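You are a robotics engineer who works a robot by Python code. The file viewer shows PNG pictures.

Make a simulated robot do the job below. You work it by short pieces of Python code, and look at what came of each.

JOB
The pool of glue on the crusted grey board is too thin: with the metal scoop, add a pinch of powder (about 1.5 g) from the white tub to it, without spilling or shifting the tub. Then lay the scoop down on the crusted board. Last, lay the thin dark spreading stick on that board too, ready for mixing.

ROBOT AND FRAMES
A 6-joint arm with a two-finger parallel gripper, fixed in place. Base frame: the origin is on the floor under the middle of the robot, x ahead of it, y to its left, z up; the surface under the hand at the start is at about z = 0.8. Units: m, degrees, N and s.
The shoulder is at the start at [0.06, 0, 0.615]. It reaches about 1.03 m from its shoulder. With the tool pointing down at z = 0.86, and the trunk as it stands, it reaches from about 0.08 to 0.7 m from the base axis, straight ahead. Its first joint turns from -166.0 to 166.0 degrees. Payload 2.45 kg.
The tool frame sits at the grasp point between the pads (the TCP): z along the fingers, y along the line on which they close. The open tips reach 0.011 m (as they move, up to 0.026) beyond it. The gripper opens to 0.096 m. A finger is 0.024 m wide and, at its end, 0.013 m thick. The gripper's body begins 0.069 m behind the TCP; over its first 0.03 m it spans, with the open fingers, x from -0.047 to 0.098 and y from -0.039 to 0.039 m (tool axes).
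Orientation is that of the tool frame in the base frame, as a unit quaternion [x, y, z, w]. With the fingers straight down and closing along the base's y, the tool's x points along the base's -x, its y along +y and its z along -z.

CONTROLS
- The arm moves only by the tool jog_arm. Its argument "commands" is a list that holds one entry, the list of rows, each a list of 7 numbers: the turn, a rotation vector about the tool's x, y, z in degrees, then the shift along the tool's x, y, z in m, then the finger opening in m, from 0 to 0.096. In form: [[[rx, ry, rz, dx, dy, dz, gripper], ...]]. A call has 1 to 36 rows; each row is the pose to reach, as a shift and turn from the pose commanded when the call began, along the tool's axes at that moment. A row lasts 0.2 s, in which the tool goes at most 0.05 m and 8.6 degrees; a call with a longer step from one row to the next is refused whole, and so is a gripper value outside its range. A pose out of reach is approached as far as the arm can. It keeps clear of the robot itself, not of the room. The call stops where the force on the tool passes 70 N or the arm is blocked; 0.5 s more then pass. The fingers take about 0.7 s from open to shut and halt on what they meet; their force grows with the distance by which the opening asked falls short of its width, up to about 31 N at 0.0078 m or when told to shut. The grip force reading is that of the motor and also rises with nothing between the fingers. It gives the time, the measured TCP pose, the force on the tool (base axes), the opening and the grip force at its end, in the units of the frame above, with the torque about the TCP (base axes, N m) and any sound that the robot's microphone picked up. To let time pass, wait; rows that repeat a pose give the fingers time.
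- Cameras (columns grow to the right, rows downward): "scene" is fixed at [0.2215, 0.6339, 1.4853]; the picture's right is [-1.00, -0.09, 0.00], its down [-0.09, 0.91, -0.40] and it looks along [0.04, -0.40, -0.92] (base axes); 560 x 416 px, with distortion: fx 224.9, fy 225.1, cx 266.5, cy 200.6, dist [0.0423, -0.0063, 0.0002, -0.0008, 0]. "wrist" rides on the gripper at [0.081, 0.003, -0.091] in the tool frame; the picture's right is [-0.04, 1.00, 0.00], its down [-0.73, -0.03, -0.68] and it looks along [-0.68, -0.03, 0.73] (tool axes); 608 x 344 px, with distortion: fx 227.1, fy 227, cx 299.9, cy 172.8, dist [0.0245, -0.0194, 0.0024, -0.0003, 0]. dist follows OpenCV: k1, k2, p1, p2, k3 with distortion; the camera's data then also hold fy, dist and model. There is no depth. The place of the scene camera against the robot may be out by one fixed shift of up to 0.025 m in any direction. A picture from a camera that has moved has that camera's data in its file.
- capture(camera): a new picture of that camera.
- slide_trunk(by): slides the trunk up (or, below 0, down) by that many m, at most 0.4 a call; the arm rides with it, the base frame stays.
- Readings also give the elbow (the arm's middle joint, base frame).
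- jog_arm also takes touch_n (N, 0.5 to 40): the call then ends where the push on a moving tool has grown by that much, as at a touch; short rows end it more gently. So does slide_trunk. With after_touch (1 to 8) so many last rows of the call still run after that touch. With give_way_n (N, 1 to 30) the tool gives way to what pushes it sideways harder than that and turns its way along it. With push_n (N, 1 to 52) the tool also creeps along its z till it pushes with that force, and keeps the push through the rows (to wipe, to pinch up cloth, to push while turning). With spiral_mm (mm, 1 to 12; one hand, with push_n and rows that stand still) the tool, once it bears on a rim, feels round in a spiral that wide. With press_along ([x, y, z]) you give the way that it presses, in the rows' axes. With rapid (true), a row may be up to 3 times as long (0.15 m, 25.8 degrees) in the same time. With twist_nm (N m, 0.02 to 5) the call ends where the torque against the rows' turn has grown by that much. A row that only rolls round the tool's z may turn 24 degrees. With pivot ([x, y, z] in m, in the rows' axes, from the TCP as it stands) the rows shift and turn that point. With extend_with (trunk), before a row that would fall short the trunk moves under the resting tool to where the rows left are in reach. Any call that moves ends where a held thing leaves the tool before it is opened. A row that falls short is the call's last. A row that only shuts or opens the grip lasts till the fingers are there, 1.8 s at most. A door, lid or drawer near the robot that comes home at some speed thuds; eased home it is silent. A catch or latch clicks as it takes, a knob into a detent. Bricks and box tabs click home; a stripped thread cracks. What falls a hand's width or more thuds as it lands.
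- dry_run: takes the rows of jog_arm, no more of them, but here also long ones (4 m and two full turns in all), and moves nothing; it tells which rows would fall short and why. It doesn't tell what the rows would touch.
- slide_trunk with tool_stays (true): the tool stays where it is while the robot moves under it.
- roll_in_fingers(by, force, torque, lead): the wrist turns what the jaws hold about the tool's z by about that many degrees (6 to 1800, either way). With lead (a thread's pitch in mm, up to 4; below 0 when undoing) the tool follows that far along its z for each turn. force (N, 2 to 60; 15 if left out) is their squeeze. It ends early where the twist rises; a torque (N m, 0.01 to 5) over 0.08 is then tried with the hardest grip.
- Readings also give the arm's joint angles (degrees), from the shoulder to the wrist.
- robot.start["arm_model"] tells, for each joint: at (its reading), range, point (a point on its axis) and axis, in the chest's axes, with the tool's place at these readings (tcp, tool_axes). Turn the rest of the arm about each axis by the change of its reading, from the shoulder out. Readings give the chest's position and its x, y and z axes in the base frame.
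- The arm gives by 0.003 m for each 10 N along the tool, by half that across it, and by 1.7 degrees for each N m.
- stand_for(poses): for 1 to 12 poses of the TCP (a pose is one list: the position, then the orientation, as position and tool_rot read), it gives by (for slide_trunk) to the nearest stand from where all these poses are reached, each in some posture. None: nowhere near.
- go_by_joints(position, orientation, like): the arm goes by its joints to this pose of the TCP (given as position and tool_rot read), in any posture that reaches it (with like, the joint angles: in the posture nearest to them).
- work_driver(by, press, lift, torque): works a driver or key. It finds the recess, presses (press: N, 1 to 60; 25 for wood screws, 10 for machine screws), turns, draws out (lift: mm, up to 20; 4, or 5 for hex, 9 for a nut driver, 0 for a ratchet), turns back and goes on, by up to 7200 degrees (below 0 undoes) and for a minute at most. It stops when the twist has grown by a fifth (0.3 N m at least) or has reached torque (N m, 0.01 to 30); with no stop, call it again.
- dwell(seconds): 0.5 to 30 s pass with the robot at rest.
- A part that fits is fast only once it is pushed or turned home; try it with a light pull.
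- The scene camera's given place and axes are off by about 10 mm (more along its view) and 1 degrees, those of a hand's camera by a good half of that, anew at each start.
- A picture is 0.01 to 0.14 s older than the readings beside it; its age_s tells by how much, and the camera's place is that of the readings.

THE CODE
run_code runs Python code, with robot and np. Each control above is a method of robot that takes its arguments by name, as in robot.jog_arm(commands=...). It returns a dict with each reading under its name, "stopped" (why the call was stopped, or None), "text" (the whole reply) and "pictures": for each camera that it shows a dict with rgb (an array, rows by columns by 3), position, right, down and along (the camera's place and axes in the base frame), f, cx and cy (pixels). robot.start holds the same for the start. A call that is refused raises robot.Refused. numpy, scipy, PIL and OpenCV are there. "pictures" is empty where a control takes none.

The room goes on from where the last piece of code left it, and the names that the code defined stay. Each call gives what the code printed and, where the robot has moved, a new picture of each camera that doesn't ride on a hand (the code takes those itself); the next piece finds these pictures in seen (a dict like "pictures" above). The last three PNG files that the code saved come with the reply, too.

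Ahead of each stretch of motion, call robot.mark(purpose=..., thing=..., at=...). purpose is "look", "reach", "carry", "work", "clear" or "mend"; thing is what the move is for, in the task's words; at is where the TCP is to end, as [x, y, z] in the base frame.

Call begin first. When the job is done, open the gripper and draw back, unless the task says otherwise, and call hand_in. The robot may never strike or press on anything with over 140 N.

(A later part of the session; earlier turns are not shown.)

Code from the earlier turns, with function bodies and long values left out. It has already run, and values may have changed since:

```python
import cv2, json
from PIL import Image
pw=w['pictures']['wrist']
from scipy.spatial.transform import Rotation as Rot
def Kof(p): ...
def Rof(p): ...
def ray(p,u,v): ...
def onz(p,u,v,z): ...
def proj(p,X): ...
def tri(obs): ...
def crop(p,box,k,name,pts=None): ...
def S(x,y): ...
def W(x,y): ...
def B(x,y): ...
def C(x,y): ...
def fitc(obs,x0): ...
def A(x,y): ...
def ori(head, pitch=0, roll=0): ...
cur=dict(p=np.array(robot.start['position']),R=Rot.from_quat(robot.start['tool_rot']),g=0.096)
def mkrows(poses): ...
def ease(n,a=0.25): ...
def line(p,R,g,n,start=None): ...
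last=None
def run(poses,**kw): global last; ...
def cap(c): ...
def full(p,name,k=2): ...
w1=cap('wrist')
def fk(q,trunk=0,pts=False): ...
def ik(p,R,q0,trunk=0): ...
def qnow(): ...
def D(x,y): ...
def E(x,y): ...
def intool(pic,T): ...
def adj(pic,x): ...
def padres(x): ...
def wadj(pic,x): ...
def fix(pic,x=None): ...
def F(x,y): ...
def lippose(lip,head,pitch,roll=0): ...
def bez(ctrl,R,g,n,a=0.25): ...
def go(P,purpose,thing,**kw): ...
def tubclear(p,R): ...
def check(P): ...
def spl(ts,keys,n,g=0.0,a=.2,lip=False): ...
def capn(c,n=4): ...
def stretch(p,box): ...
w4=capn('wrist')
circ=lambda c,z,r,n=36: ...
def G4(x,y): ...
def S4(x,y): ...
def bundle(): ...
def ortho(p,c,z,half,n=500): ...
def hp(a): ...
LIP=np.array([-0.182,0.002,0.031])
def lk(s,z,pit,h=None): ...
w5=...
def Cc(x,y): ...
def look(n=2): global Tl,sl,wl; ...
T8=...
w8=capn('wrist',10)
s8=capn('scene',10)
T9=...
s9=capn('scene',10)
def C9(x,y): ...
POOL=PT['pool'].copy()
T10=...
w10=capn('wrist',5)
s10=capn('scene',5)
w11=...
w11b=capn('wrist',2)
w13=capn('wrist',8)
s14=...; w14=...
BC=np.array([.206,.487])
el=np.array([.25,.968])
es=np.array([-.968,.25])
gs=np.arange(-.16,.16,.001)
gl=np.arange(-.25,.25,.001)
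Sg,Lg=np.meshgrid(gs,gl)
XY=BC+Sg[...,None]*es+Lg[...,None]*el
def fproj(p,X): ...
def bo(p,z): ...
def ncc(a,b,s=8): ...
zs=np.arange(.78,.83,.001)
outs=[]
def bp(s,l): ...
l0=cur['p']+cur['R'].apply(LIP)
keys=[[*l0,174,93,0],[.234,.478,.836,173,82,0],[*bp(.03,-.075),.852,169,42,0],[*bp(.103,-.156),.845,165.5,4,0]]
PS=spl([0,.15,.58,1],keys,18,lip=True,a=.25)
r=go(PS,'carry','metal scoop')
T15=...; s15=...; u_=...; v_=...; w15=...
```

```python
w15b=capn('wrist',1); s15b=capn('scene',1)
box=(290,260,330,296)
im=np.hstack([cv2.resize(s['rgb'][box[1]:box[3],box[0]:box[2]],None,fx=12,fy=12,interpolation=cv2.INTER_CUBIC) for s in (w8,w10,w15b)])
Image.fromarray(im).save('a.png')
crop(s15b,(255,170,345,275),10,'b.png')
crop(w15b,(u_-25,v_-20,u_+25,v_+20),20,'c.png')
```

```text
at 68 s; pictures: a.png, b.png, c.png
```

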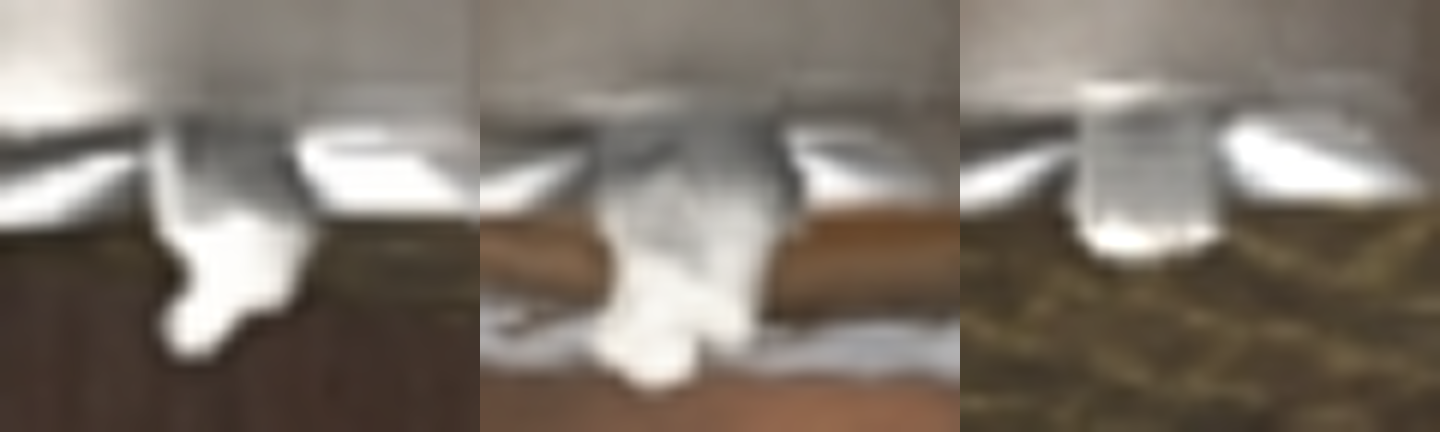

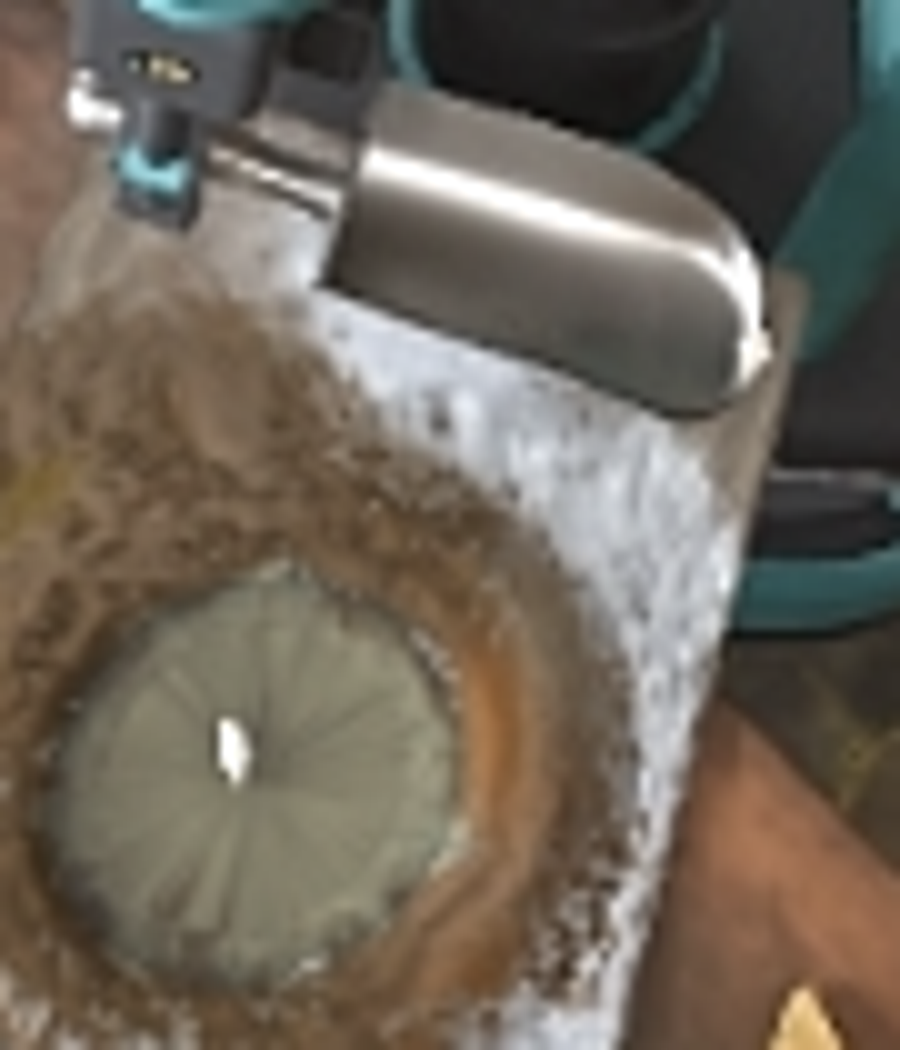

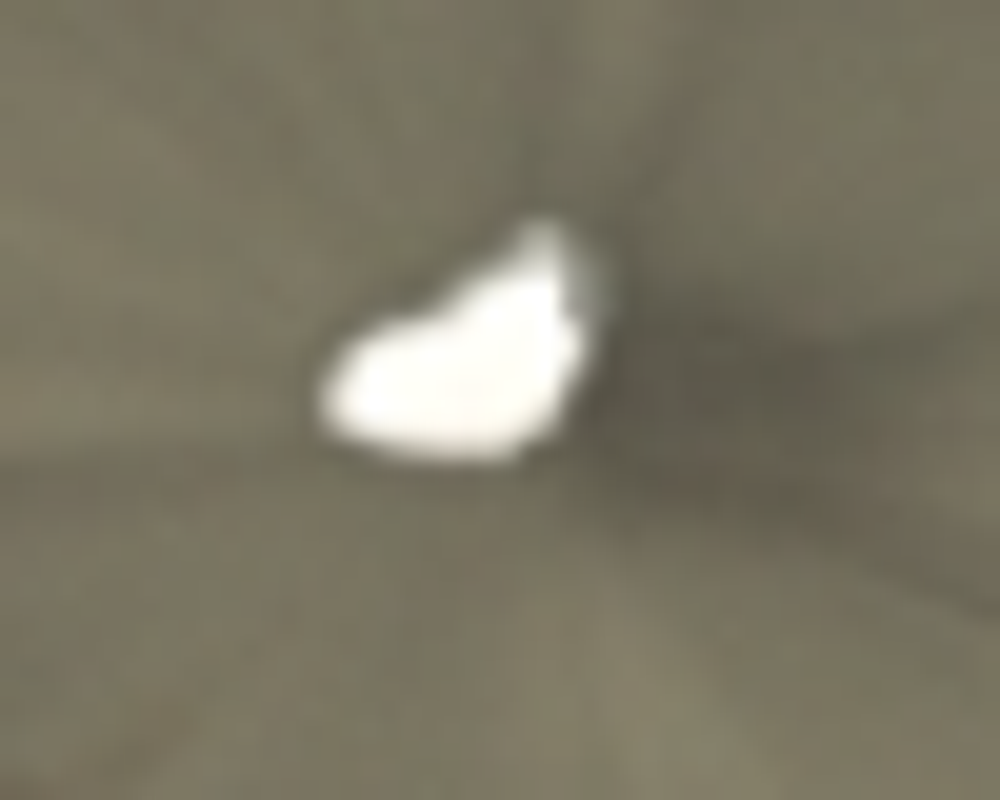

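```python
s15c=capn('scene',2); w15c=capn('wrist',1)
d=(s15c['rgb'].astype(float)*.5+s15b['rgb']*.25+s15['rgb']*.25-s9['rgb']).mean(2)
Image.fromarray(cv2.resize(np.clip(128+d*3,0,255).astype(np.uint8)[130:350,180:350],None,fx=5,fy=5,interpolation=cv2.INTER_CUBIC)).save('a.png')
def lin(p): return ((p['rgb'].astype(np.float32)/255)**2.2).mean(2)
g=np.arange(-.025,.025,.0005); X=np.stack(np.meshgrid(.214+g,.48+g,.815+g,indexing='ij'),-1).reshape(100,-1,3)
def sil(p,X,th,sh=(0,0)):
    U,V=fproj(fix(p),X); return cv2.remap(lin(p),U+sh[0],V+sh[1],cv2.INTER_LINEAR)>th
for nm,p,c,h in (('scene',s15c,(278,245),8),('wrist',w15c,(142,181),14)):
    a=cv2.resize(lin(p)[c[1]-h:c[1]+h,c[0]-h:c[0]+h],None,fx=8,fy=8); m=a>.55; yy,xx=np.nonzero(m); print(nm,'area px',m.sum()/64,'centre',(xx.mean()+.5)/8-.5+c[0]-h,(yy.mean()+.5)/8-.5+c[1]-h,'axes px',4*np.sqrt(np.linalg.eigvalsh(np.cov(xx,yy)))/8)
    globals()['c_'+nm]=((xx.mean()+.5)/8-.5+c[0]-h,(yy.mean()+.5)/8-.5+c[1]-h)
Xc,e=tri([(fix(s15c),*c_scene),(fix(w15c),*c_wrist)]); print(Xc,e)
m=sil(s15c,X,.55,(c_scene-proj(fix(s15c),Xc)[0]).astype(np.float32))&sil(w15c,X,.5,(c_wrist-proj(fix(w15c),Xc)[0]).astype(np.float32))
print('hull ml',m.sum()*.05**3,X[m].min(0),X[m].max(0))
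def Cp(x,y): return (u_-70+x/9-.5,v_-50+y/9-.5)
def Sp(x,y): return (245+x/13-.5,210+y/13-.5)
print('pool edge',fitc([(fix(w15),Cp(*q)) for q in [(150,22),(450,42),(750,140),(1000,285),(1180,470),(1220,590),(1150,750),(900,810),(600,775),(300,650),(80,500)]]+[(fix(s15),Sp(*q)) for q in [(190,520),(235,380),(350,265),(580,255),(700,350),(735,480),(690,620),(560,740),(420,775),(260,700)]],[.206,.486,.81,.06]))
print('pool centre',tri([(fix(w15),*Cp(630,440)),(fix(s15),*Sp(462,490))]))
```

```text
scene area px 11.25 centre 277.7001736111111 244.39513888888888 axes px [2.5169 5.789 ]
wrist area px 70.453125 centre 142.89877190064317 181.9091954978931 axes px [ 7.3692 12.7766]
[0.2132 0.4808 0.8104] [0.001, 0.001]
hull ml 0.8573750000000002 [0.209 0.473 0.798] [0.217  0.4895 0.8205]
pool edge (array([0.2048, 0.4882, 0.807 , 0.0598]), array([ 0.0004, -0.0044, -0.0058, -0.0035,  0.0015,  0.0038,  0.0047,
       -0.0017, -0.0044, -0.0034,  0.0016,  0.004 , -0.0005, -0.0007,
        0.0016,  0.0032,  0.0004, -0.0037, -0.0025,  0.0031,  0.0062]))
pool centre (array([0.2067, 0.4874, 0.8032]), [0.0002, 0.0002])
at 72 s; pictures: a.png
```

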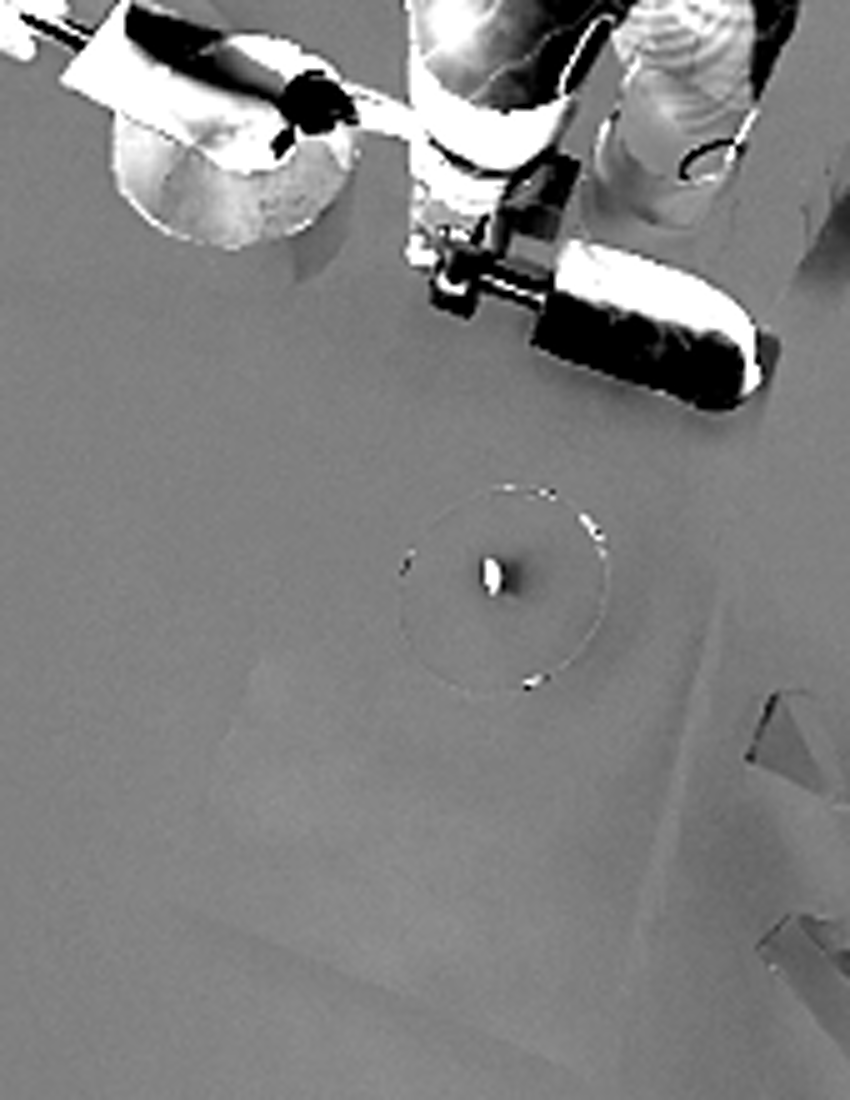

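```python
def up(p,box,k): return cv2.resize(p['rgb'][box[1]:box[3],box[0]:box[2]],None,fx=k,fy=k,interpolation=cv2.INTER_CUBIC)
def box_at(p,T,h=10):
    a,b=proj(fix(p),T[0]+T[1].apply(LIP))[0].astype(int); return (a-h,b-h,a+h,b+h)
ims=[]
for p,T in ((s8,T8),(s9,T9),(s10,T10),(s15c,T15)):
    b=box_at(p,T); ims.append(up(p,b,19)); 
    v=fix(p)['position']-(T[0]+T[1].apply(LIP)); print(b,'view dir tool',T[1].inv().apply(v/np.linalg.norm(v)),'mm/px',1000*(-v@fix(p)['along'])/225)
Image.fromarray(np.hstack(ims)).save('a.png')
box=(290,260,330,300)
Image.fromarray(np.hstack([up(stretch(p,box),box,12) for p in (w10,w11b,w14)])).save('b.png')
```

```text
(np.int64(224), np.int64(145), np.int64(244), np.int64(165)) view dir tool [-0.4469 -0.4301 -0.7844] mm/px 2.9363018544207202
(np.int64(227), np.int64(149), np.int64(247), np.int64(169)) view dir tool [-0.3297 -0.4249 -0.8431] mm/px 3.0126704871309586
(np.int64(269), np.int64(231), np.int64(289), np.int64(251)) view dir tool [ 0.1498 -0.2256 -0.9626] mm/px 2.7776300838702737
(np.int64(319), np.int64(195), np.int64(339), np.int64(215)) view dir tool [ 0.1949 -0.4279 -0.8826] mm/px 2.9946060379909656
at 72 s; pictures: a.png, b.png
```

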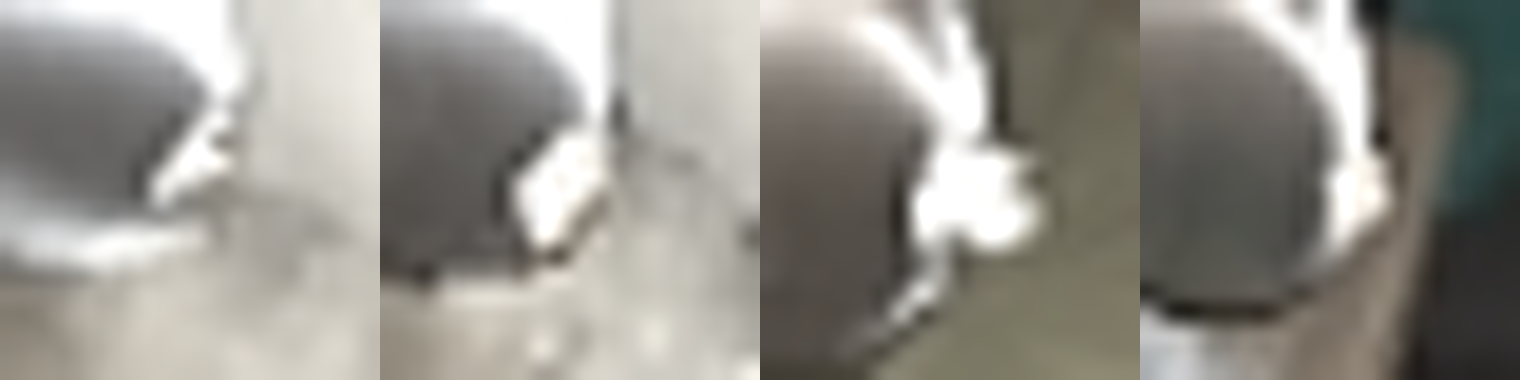

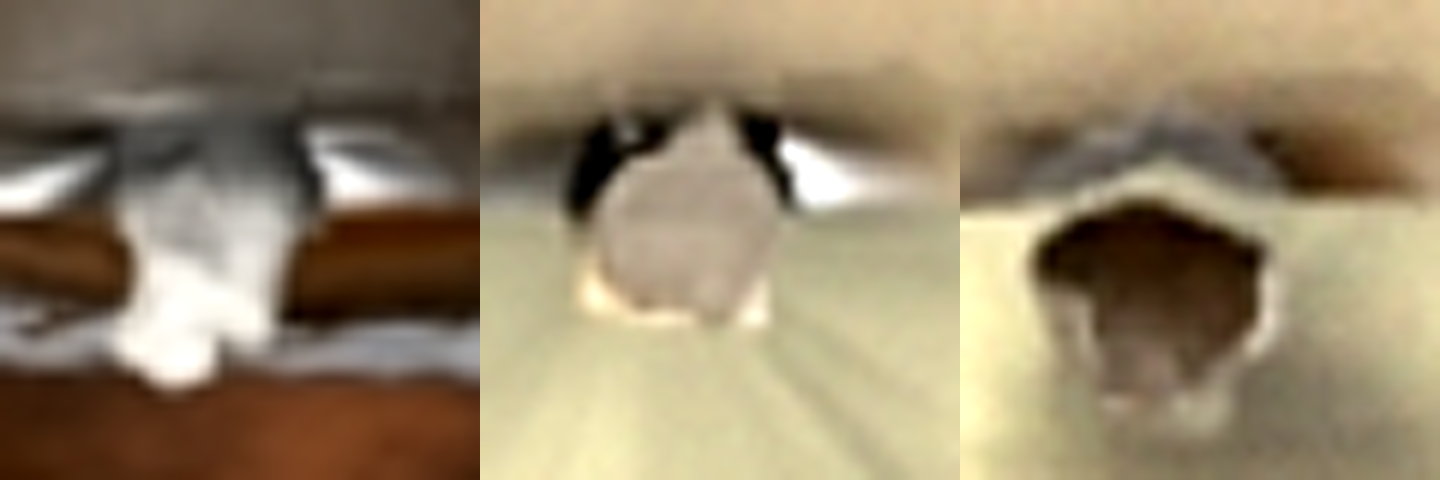

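```python
l0=cur['p']+cur['R'].apply(LIP)
keys=[[*l0,165.5,4,0],[.15,.455,.853,171,33,0],[.18,.503,.842,173,65,0],[.183,.507,.822,174,90,0]]
PS=spl([0,.4,.73,1],keys,17,lip=True,a=.2)
r=go(PS,'mend','rest of the powder into the pool of glue')
if r:
    w16=cap('wrist'); crop(w16,(240,215,370,320),9,'a.png')
    keys=[keys[-1],[.186,.507,.8095,174,90,0],[.195,.506,.8085,174,90,0],[.226,.503,.8085,174,90,0],[.238,.501,.818,174,88,0],[.243,.500,.835,174,84,0]]
    PS=spl([0,.16,.27,.63,.80,1],keys,18,lip=True,a=.1)
    r=go(PS,'mend','rest of the powder into the pool of glue',touch_n=3)
    w17=cap('wrist'); s17=cap('scene'); T17=(np.array(last['position']),Rot.from_quat(last['tool_rot']))
    crop(w17,(240,215,370,320),9,'c.png'); crop(s17,(245,210,320,285),13,'b.png')
```

```text
every row is in reach
time_s: 79.3
position: [0.1529, 0.5108, 1.0034]
tool_rot: [0.708, -0.037, 0.704, 0.037]
force: [-0.5, -0.8, -1.0]
moment: [0.01, 0.03, 0.0]
width: 0.0214
gripper_force: 30.2
joint angles: [-103.3, 17.4, 0.0, 77.6, -87.9, 109.1, -84.6]
elbow: [0.0223, 0.1607, 0.9991]
joints allow a turn about the tool's z of: [250.0, -80.0]
trunk travel left (down, up): [-0.15, 0.0]
chest position: [-0.0004, -0.0009, 0.6142]
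chest axes: [[1.0, 0.0, 0.0], [0.0, 1.0, -0.0004], [0.0, 0.0004, 1.0]]
err [ 0.0005 -0.0014 -0.0006] [ 0.017   0.3237 -0.    ]
every row is in reach
time_s: 84.0
position: [0.2331, 0.5021, 1.0189]
tool_rot: [0.742, -0.037, 0.668, 0.034]
force: [0.0, -0.2, -1.7]
moment: [-0.01, 0.0, 0.02]
width: 0.0214
gripper_force: 30.8
joint angles: [-95.2, 14.2, 0.0, 76.6, -83.6, 100.7, -88.0]
elbow: [0.0477, 0.1415, 1.0072]
joints allow a turn about the tool's z of: [260.0, -80.0]
trunk travel left (down, up): [-0.15, 0.0]
chest position: [-0.0004, -0.0009, 0.6142]
chest axes: [[1.0, 0.0, 0.0], [0.0, 1.0, -0.0003], [0.0, 0.0003, 1.0]]
err [ 0.0016 -0.0011 -0.0003] [-0.0578  0.0115  0.2377]
at 84 s; pictures: scene, a.png, c.png, b.png
```

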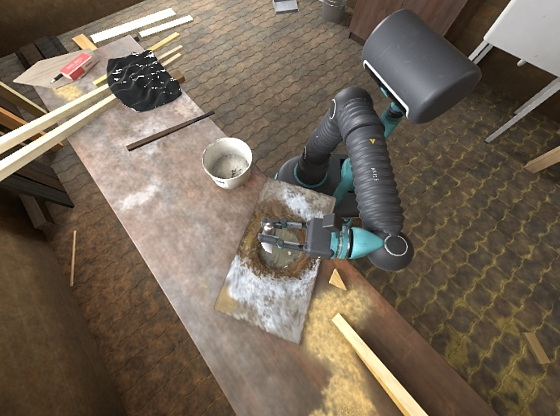

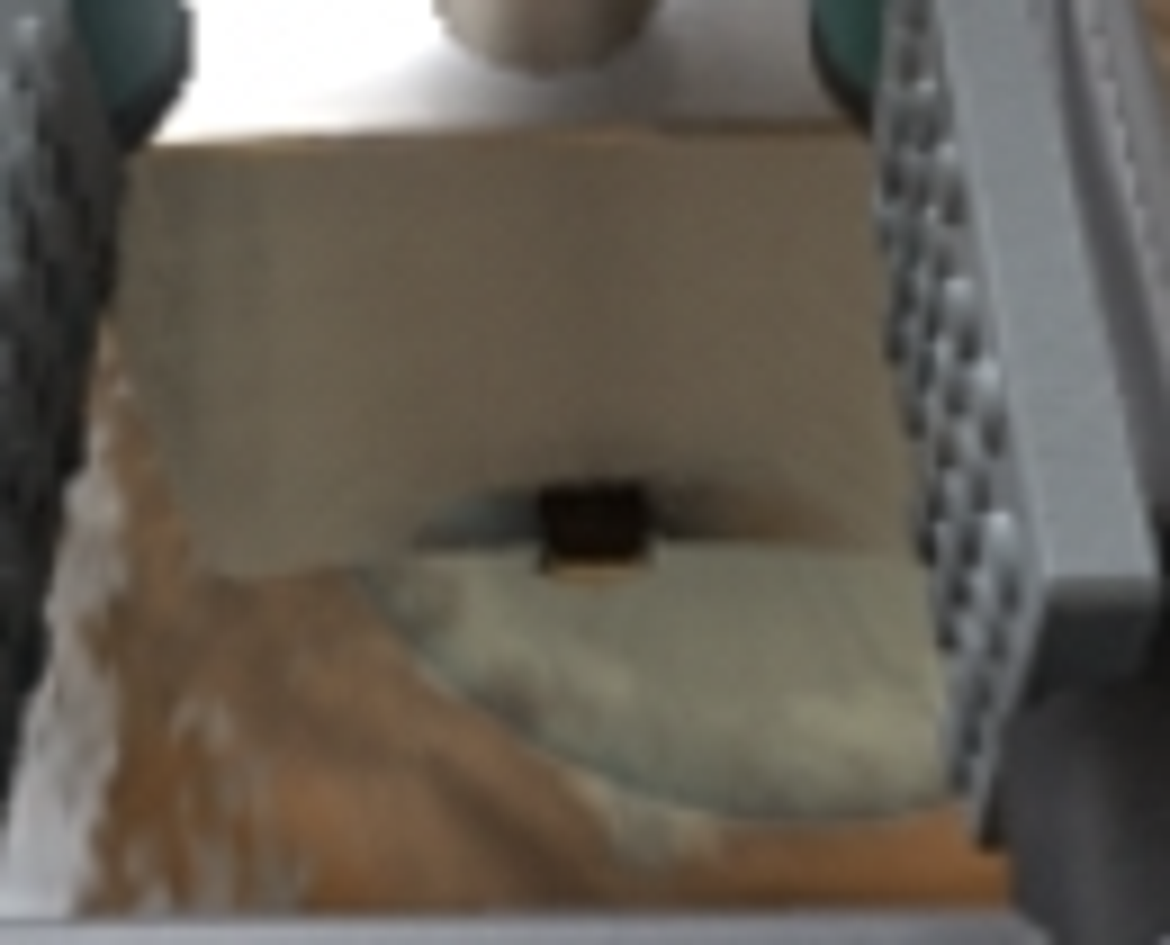

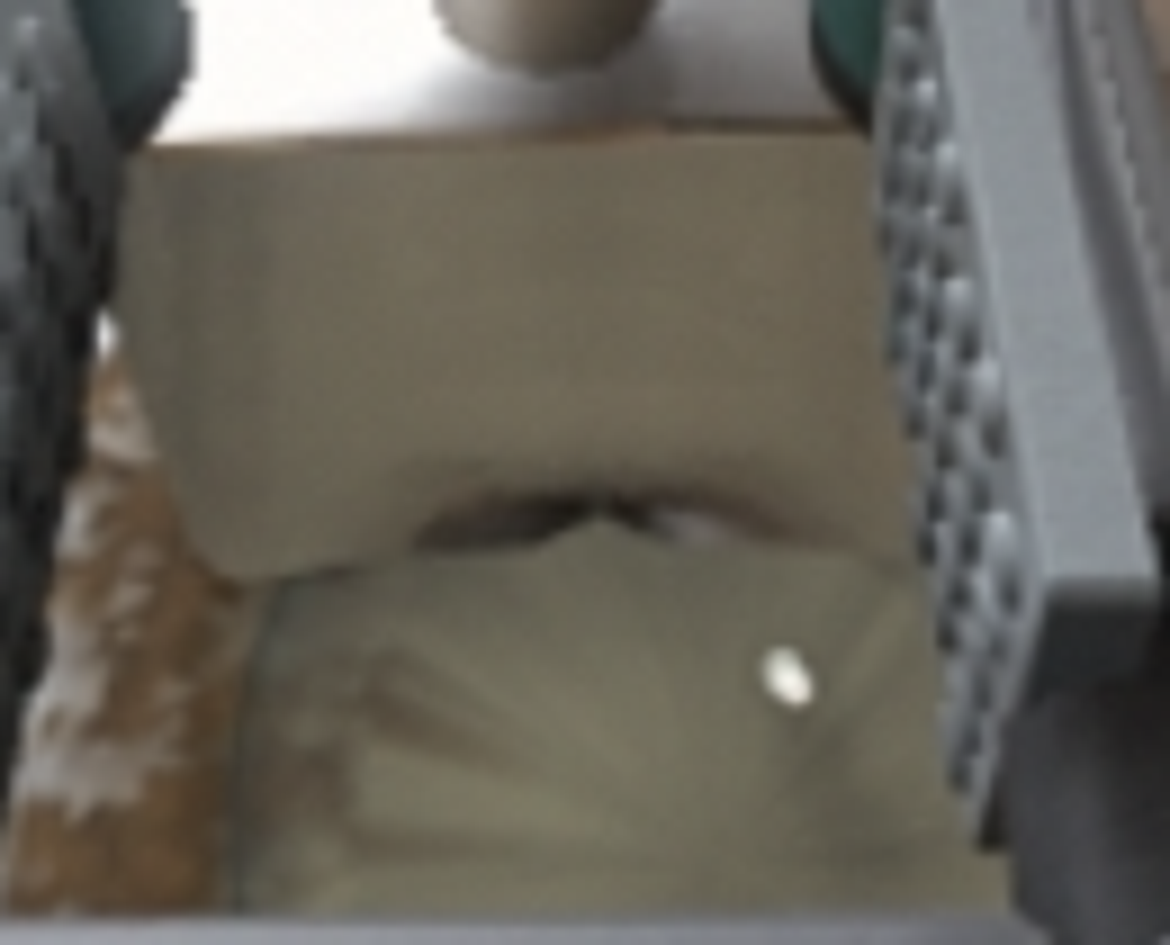

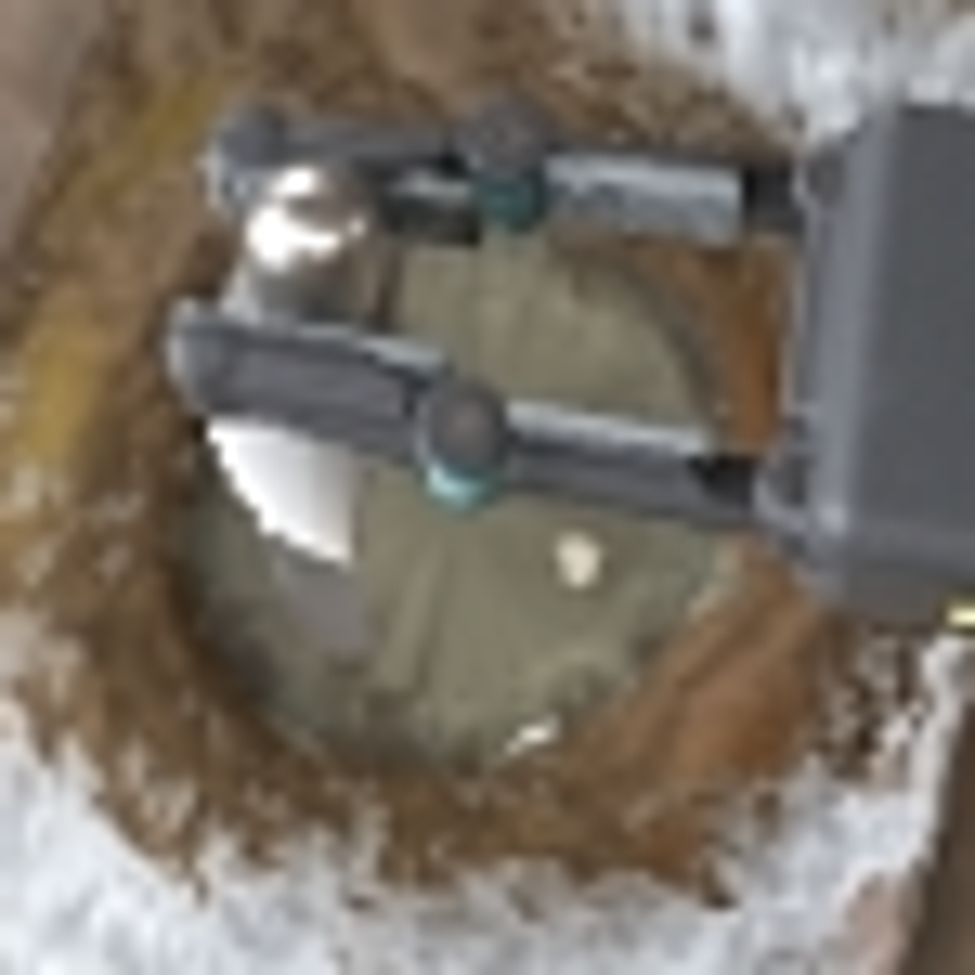

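```python
l0=cur['p']+cur['R'].apply(LIP)
keys=[[*l0,174,84,0],[*bp(.02,-.07),.852,169,42,0],[*bp(.103,-.156),.824,165.5,0,0]]
PS=spl([0,.5,1],keys,17,lip=True,a=.25)
print([tuple(np.round(tubclear(p,R),3).tolist()) for p,R,g in PS],PS[-1][0])
r=go(PS,'carry','metal scoop')
if r:
    w18=cap('wrist'); s18=cap('scene'); T18=(np.array(last['position']),Rot.from_quat(last['tool_rot']))
    full(w18,'w.png'); crop(s18,(195,125,345,285),7,'b.png')
    u_,v_=proj(fix(w18),POOL)[0].astype(int); crop(w18,(max(0,u_-80),v_-55,u_+80,v_+55),8,'c.png')
```

```text
[(0.2, 0.837), (0.197, 0.839), (0.191, 0.841), (0.182, 0.845), (0.173, 0.847), (0.162, 0.849), (0.15, 0.85), (0.135, 0.85), (0.118, 0.849), (0.097, 0.847), (0.077, 0.844), (0.061, 0.84), (0.056, 0.834), (0.064, 0.829), (0.072, 0.824), (0.079, 0.821), (0.081, 0.82)] [0.244  0.3181 0.855 ]
every row is in reach
time_s: 87.7
position: [0.244, 0.3182, 0.8549]
tool_rot: [0.992, -0.124, 0.001, 0.001]
force: [0.2, -0.1, -1.9]
moment: [-0.02, -0.05, 0.01]
width: 0.0214
gripper_force: 30.2
joint angles: [-60.0, -7.8, 0.0, 97.2, -0.1, 90.6, -105.8]
elbow: [0.0525, -0.0155, 1.0334]
joints allow a turn about the tool's z of: [270.0, -60.0]
trunk travel left (down, up): [-0.15, 0.0]
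chest position: [-0.0004, -0.001, 0.6142]
chest axes: [[1.0, 0.0, 0.0], [0.0, 1.0, -0.0003], [0.0, 0.0003, 1.0]]
err [ 0.      0.0001 -0.0001] [-0.1282 -0.0992  0.25  ]
at 88 s; pictures: scene, w.png, b.png, c.png
```

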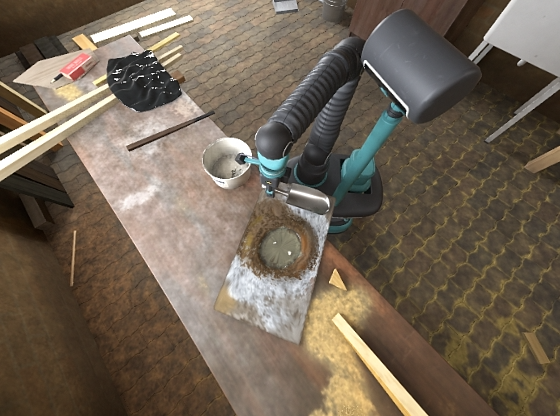

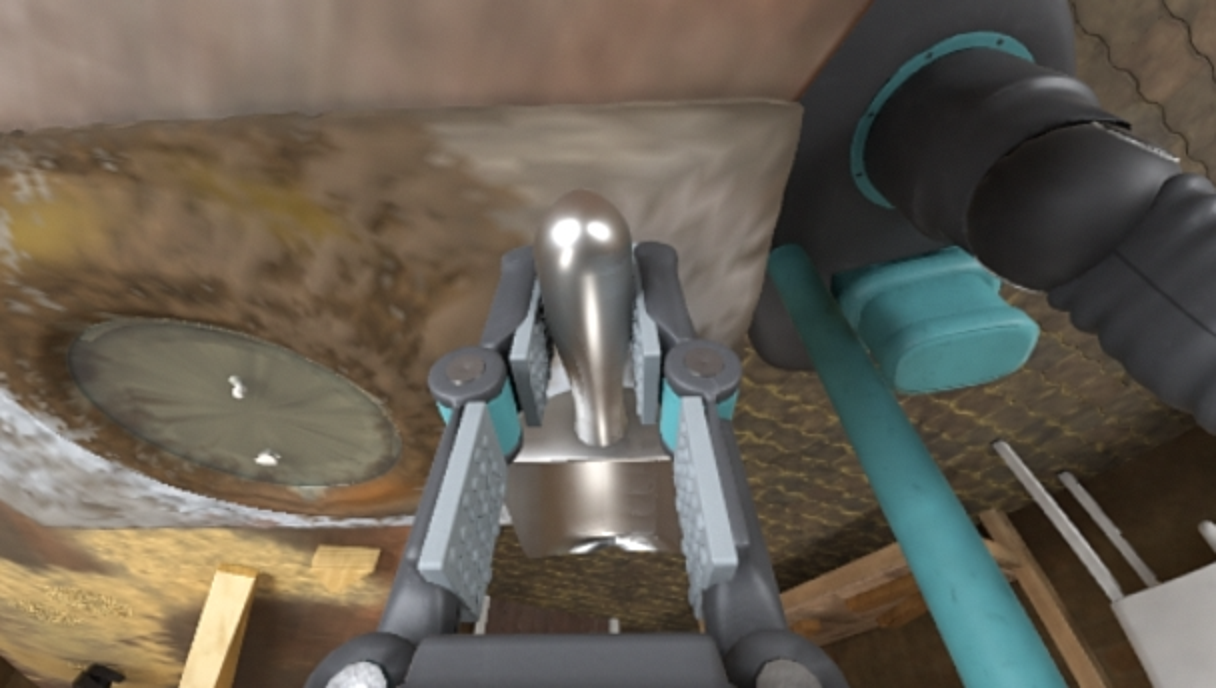

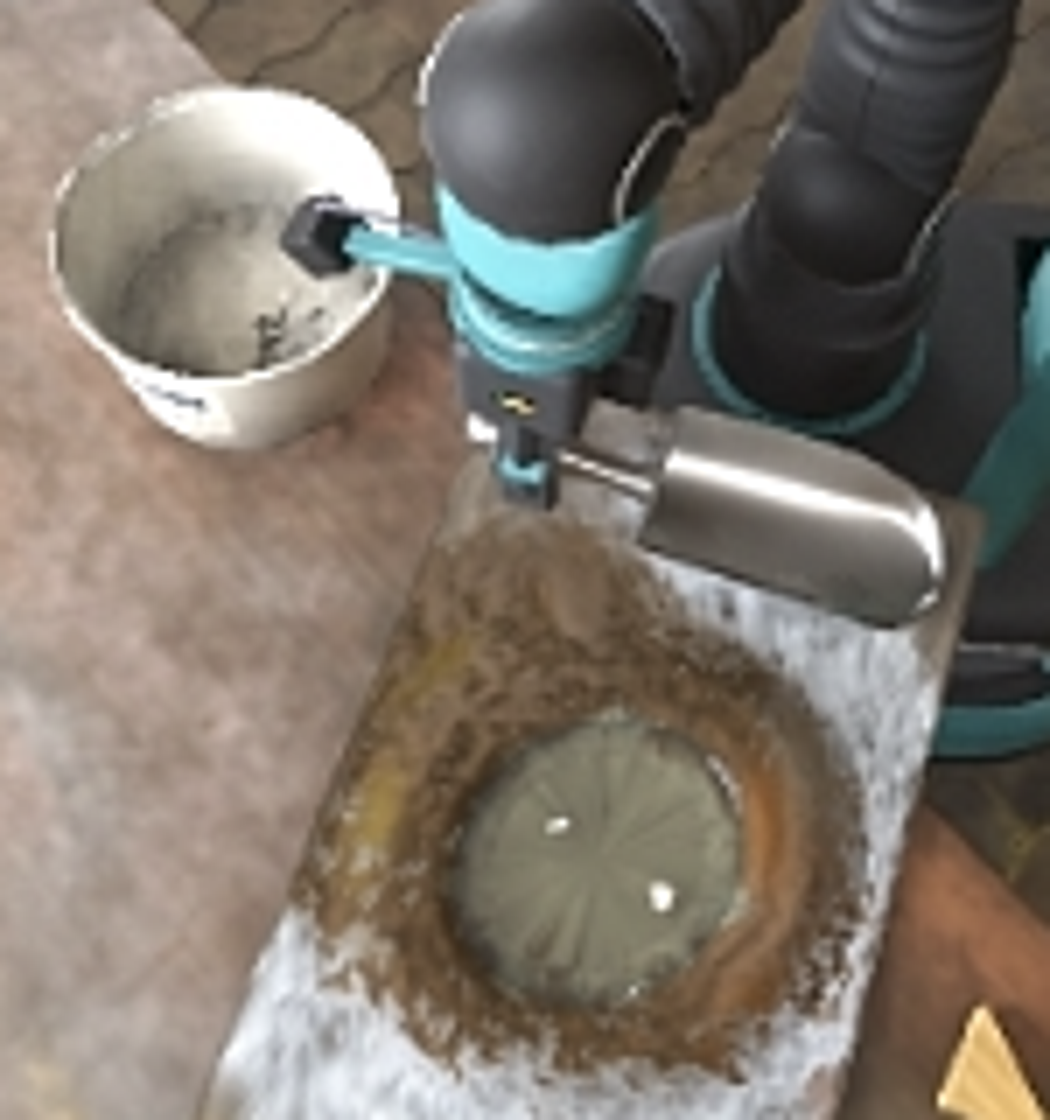

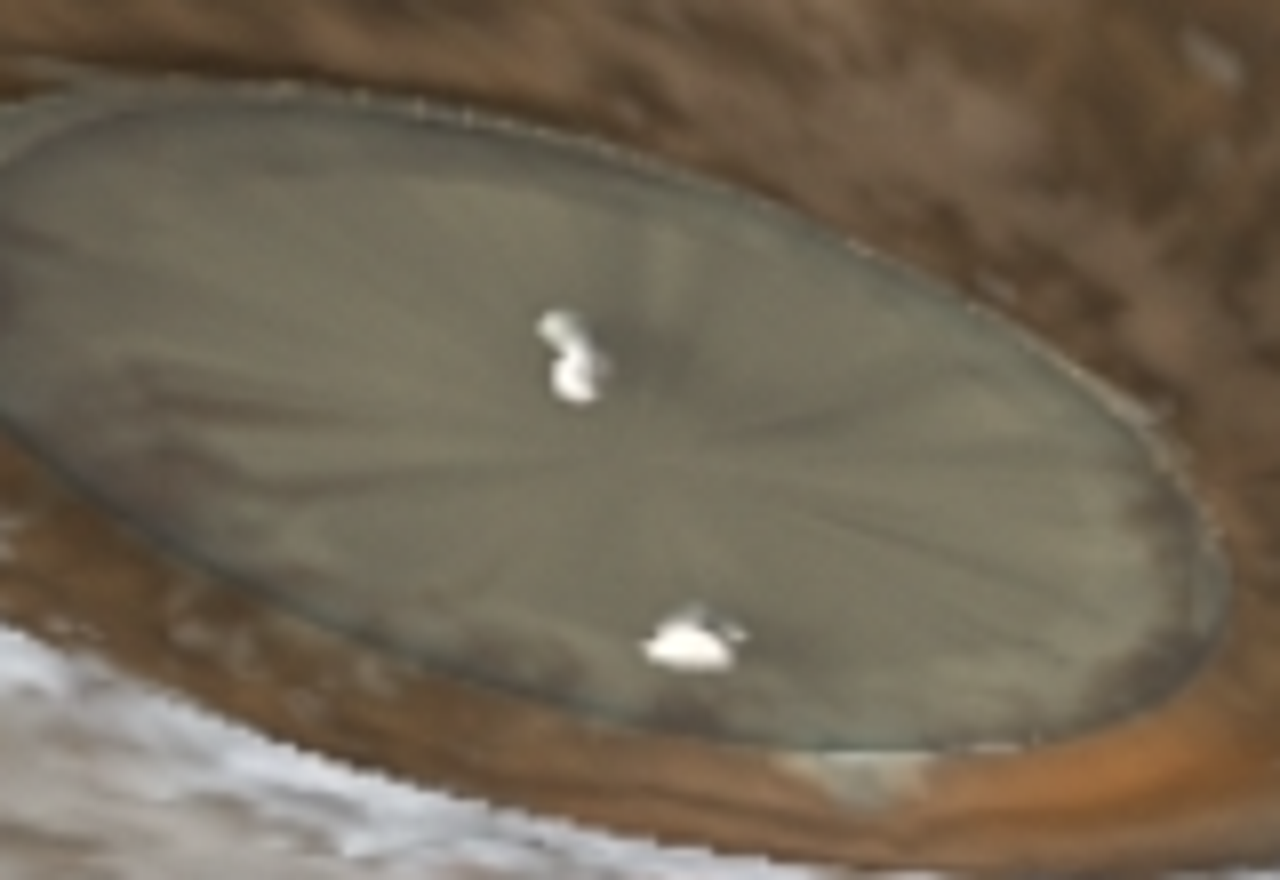

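```python
w18b=capn('wrist',2); s18b=capn('scene',2)
b2=(252,217,310,275)
Image.fromarray(np.vstack([np.hstack([up(s,b2,8) for s in (s9,s14,s15c)]),np.hstack([up(s17,b2,8),up(s18b,b2,8),up(dict(rgb=np.clip(128+4*((s18b['rgb'].astype(float)*2+s18['rgb'])/3-s9['rgb']),0,255).astype(np.uint8)),b2,8)])])).save('a.png')
box=(95,175,165,245)
d=dict(w18b); d['rgb']=np.clip((w18b['rgb'].astype(float)-70)*2.2,0,255).astype(np.uint8)
crop(d,box,14,'c.png')
```

```text
at 88 s; pictures: a.png, c.png
```

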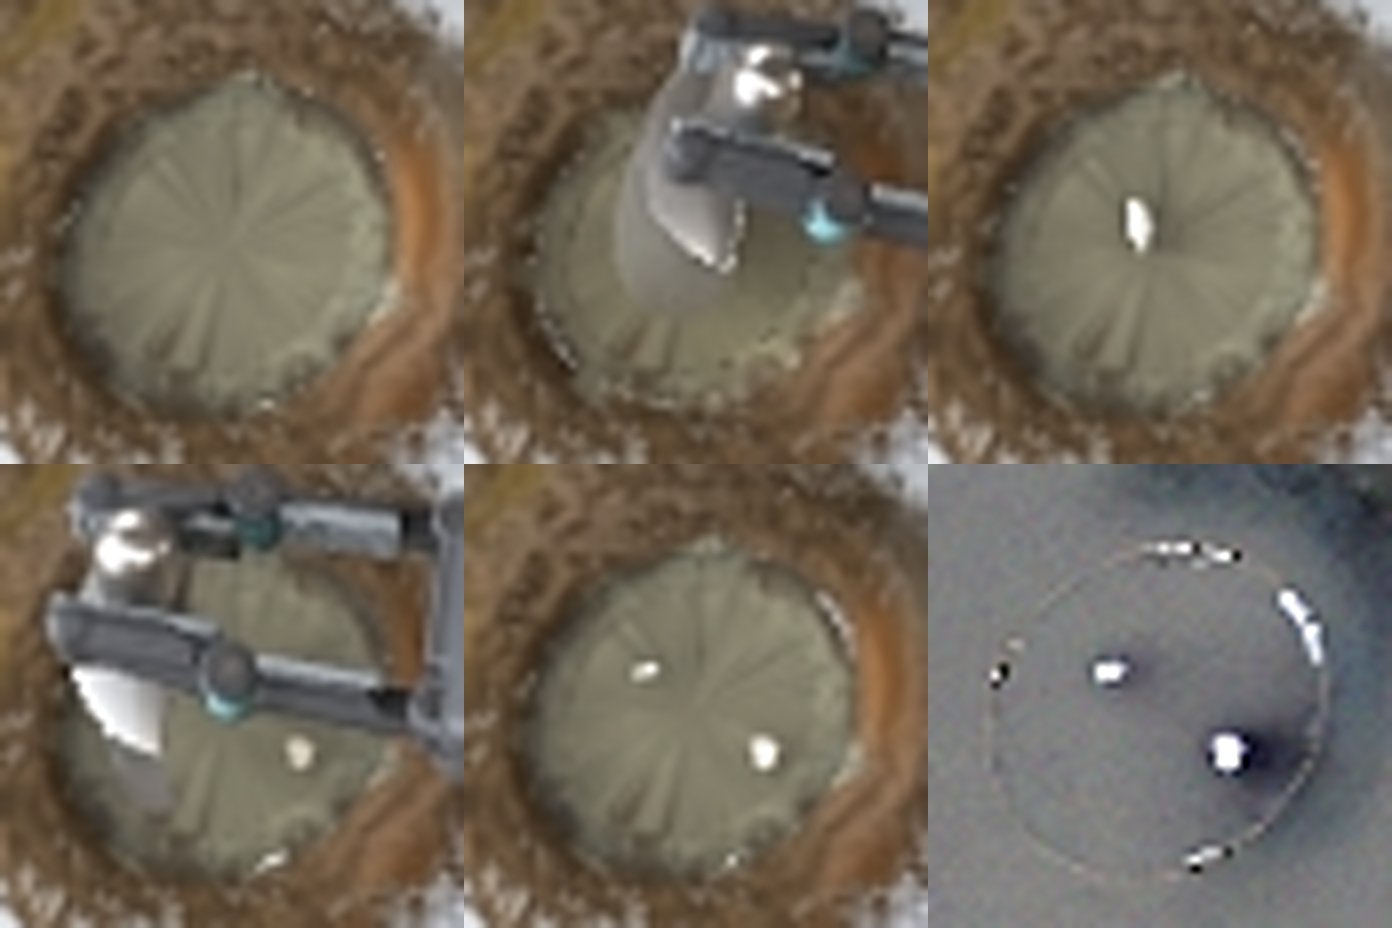

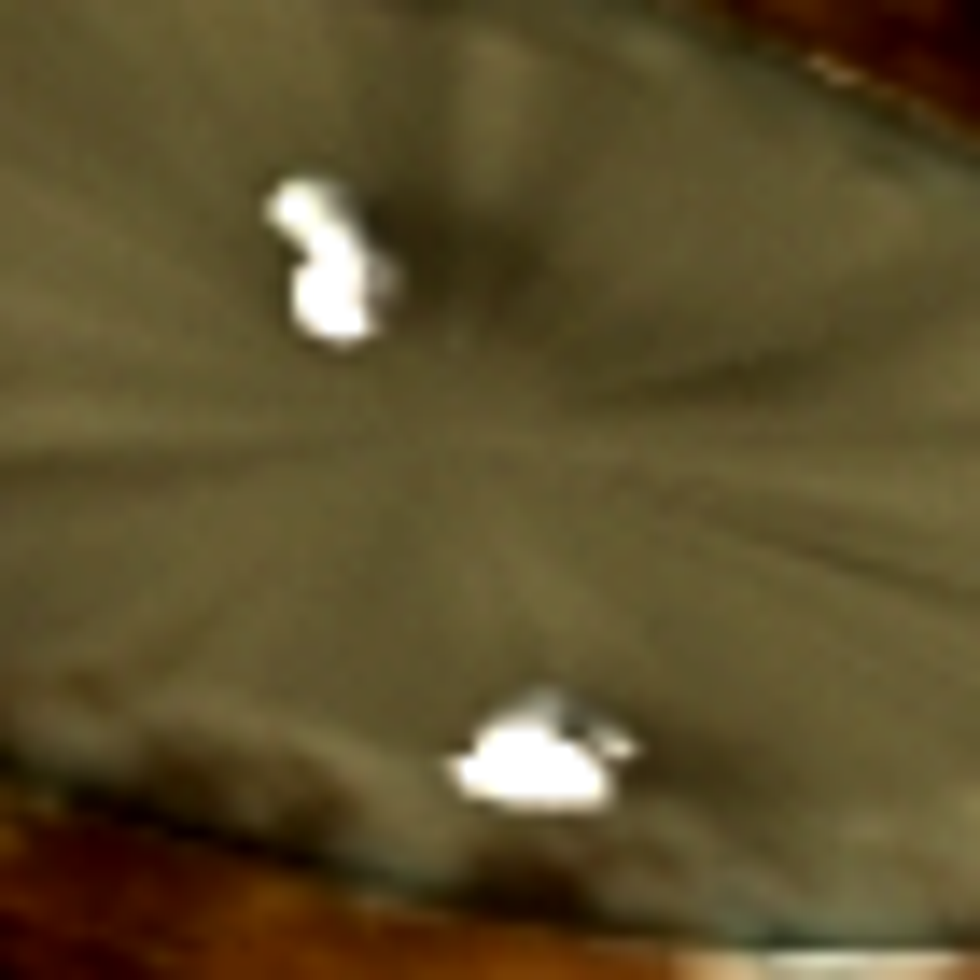

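```python
p0=cur['p'].copy()
PS=[(p0+[0,0,-dz],cur['R'],0.0) for dz in (.004,.009,.013,.016,.018,.020,.022,.024)]
r=go(PS,'carry','metal scoop',touch_n=2)
w19=cap('wrist'); full(w19,'w.png')
```

```text
every row is in reach
time_s: 89.6
position: [0.2441, 0.3171, 0.837]
tool_rot: [0.992, -0.124, 0.002, 0.001]
force: [0.2, -0.6, -1.4]
moment: [0.02, -0.11, -0.02]
width: 0.0214
gripper_force: 30.2
joint angles: [-60.0, -8.0, 0.0, 100.0, -0.2, 88.0, -105.8]
elbow: [0.0523, -0.016, 1.0308]
joints allow a turn about the tool's z of: [270.0, -60.0]
trunk travel left (down, up): [-0.15, 0.0]
chest position: [-0.0004, -0.001, 0.6142]
chest axes: [[1.0, 0.0, 0.0], [0.0, 1.0, -0.0002], [0.0, 0.0002, 1.0]]
stopped in row 7: the force on the tool changed by as much as was asked; the commanded pose now lies on the row's line, as far along as the tool got
err [ 0.0001 -0.001   0.006 ] [-0.1426 -0.2129  0.25  ]
at 90 s; pictures: scene, w.png
```

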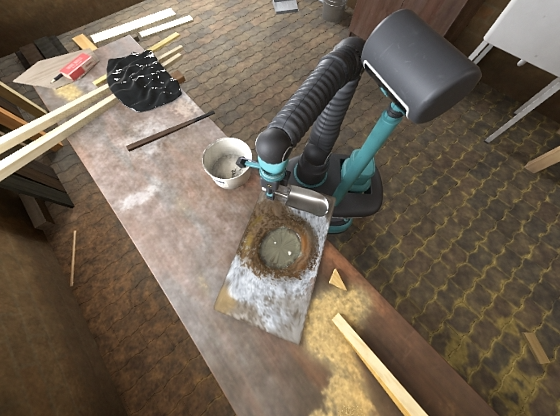

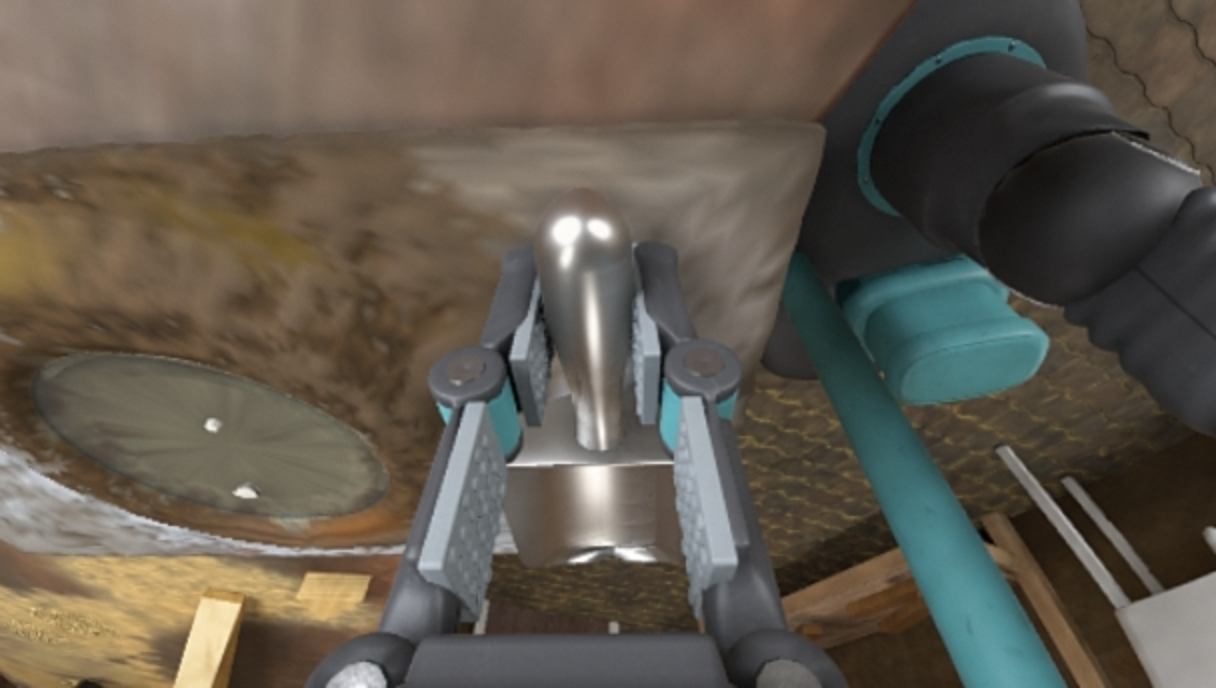

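```python
cur.update(p=np.array([PS[-1][0][0],PS[-1][0][1],last['position'][2]]),R=PS[-1][1],g=0.0)
zs=np.arange(.79,.825,.0005); outs=[]
for pa,pb in ((s9,w15),(s9,w18b),(s9,w19)):
    V=np.array([ncc(bo(pa,z),bo(pb,z),5) for z in zs]); Z=zs[V.argmax(0)]; m=V.max(0)>.6
    c=cv2.applyColorMap(((Z-.79)/.035*255).astype(np.uint8),cv2.COLORMAP_JET)[...,::-1]*m[...,None]; outs.append(c)
    ss=(-.135,-.112,-.105,-.098,-.091,-.084,-.077,-.07,.07,.077,.084,.091,.098,.105,.112)
    print('s=   ',*['%4d'%round(a*1000) for a in ss])
    for l in (-.12,-.09,-.06,-.03,0,.03,.06,.09):
        row=[]
        for s_ in ss:
            k=m&(abs(Sg-s_)<.004)&(abs(Lg-l)<.012); row.append('%4d'%round(np.median(Z[k])*1000) if k.sum()>40 else '   -')
        print('%5.2f'%l,*row)
Image.fromarray(np.hstack(outs+[bo(w18b,.803)])).save('b.png')
def so(p,z):
    a=np.radians(36.2); e1=np.array([np.cos(a),np.sin(a)]); e2=np.array([-e1[1],e1[0]])
    A_,B_=np.meshgrid(np.arange(-.19,.19,.00025),np.arange(-.025,.025,.00025)); Q=np.array([.635,.08])+A_[...,None]*e1+B_[...,None]*e2
    U,V=fproj(fix(p),np.dstack([Q,np.full(A_.shape,z)])); im=cv2.remap(p['rgb'],U,V,cv2.INTER_CUBIC); im[100,::8]=(255,0,0); im[::4,760]=(255,0,0); im[0]=255; return im
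Image.fromarray(np.vstack([so(p,.803) for p in (s18b,pw,w1,w4,w5)])).save('a.png')
```

```text
s=    -135 -112 -105  -98  -91  -84  -77  -70   70   77   84   91   98  105  112
-0.12    -  806  806  806  806  805  805  805  804  804  804    -    -    -    -
-0.09    -  806  805  804  804  805  804  803    -    -    -    -    -    -    -
-0.06    -  802  800  802  804  804  804  810    -    -    -    -    -    -    -
-0.03    -  805  803  802  802  815  814  814  812  811  810  805  801  800  800
 0.00    -  804  804  804  811  814  814  813  811  811  824  824  799  800  800
 0.03  807  800    -    -  808  809  813  813  809  808  807  799  799  800  800
 0.06    -    -  819  790    -  806  806  820  802  800  800  800  800  800  800
 0.09    -    -    -    -    -    -    -    -  800  800  800  799  799  799  798
s=    -135 -112 -105  -98  -91  -84  -77  -70   70   77   84   91   98  105  112
-0.12    -  806  806  806  806  806  806  806    -    -    -    -    -    -    -
-0.09    -  806  806  805  805  805  805  804  806    -    -    -    -    -    -
-0.06  798  804  804  804  805  805  805  810  824    -    -    -    -    -  796
-0.03    -  805  804  804  804  815  815  815  812  821  799  796  790  801  801
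 0.00    -  804  805  805    -    -  815  814  812  819  819  819  801  801  801
 0.03    -  801  802    -    -    -    -  813  817  822  820  790  802  801  801
 0.06    -    -    -    -    -    -    -    -  806    -    -  801  801  801  801
 0.09    -    -    -    -    -    -    -    -  801  801  801  800  800  800  806
s=    -135 -112 -105  -98  -91  -84  -77  -70   70   77   84   91   98  105  112
-0.12    -  806  806  806  806  806  805  805    -    -    -    -    -    -    -
-0.09    -  805  806  805  805  804  804  803  822    -    -    -    -    -    -
-0.06    -  802  801  803  804  804  804  805  820    -    -    -    -    -  809
-0.03    -  804  803  802  802  814  814  814  817  817  799  797  790  799  799
 0.00    -    -    -    -    -    -    -  800  822  815  815  815  814  800  800
 0.03    -    -    -    -    -    -    -    -  815  816  816  791  801  814  799
 0.06    -    -    -    -    -    -    -    -  805    -    -    -    -  799  799
 0.09    -    -    -    -    -    -    -    -  800  800  800  799  799  799  804
at 90 s; pictures: b.png, a.png
```

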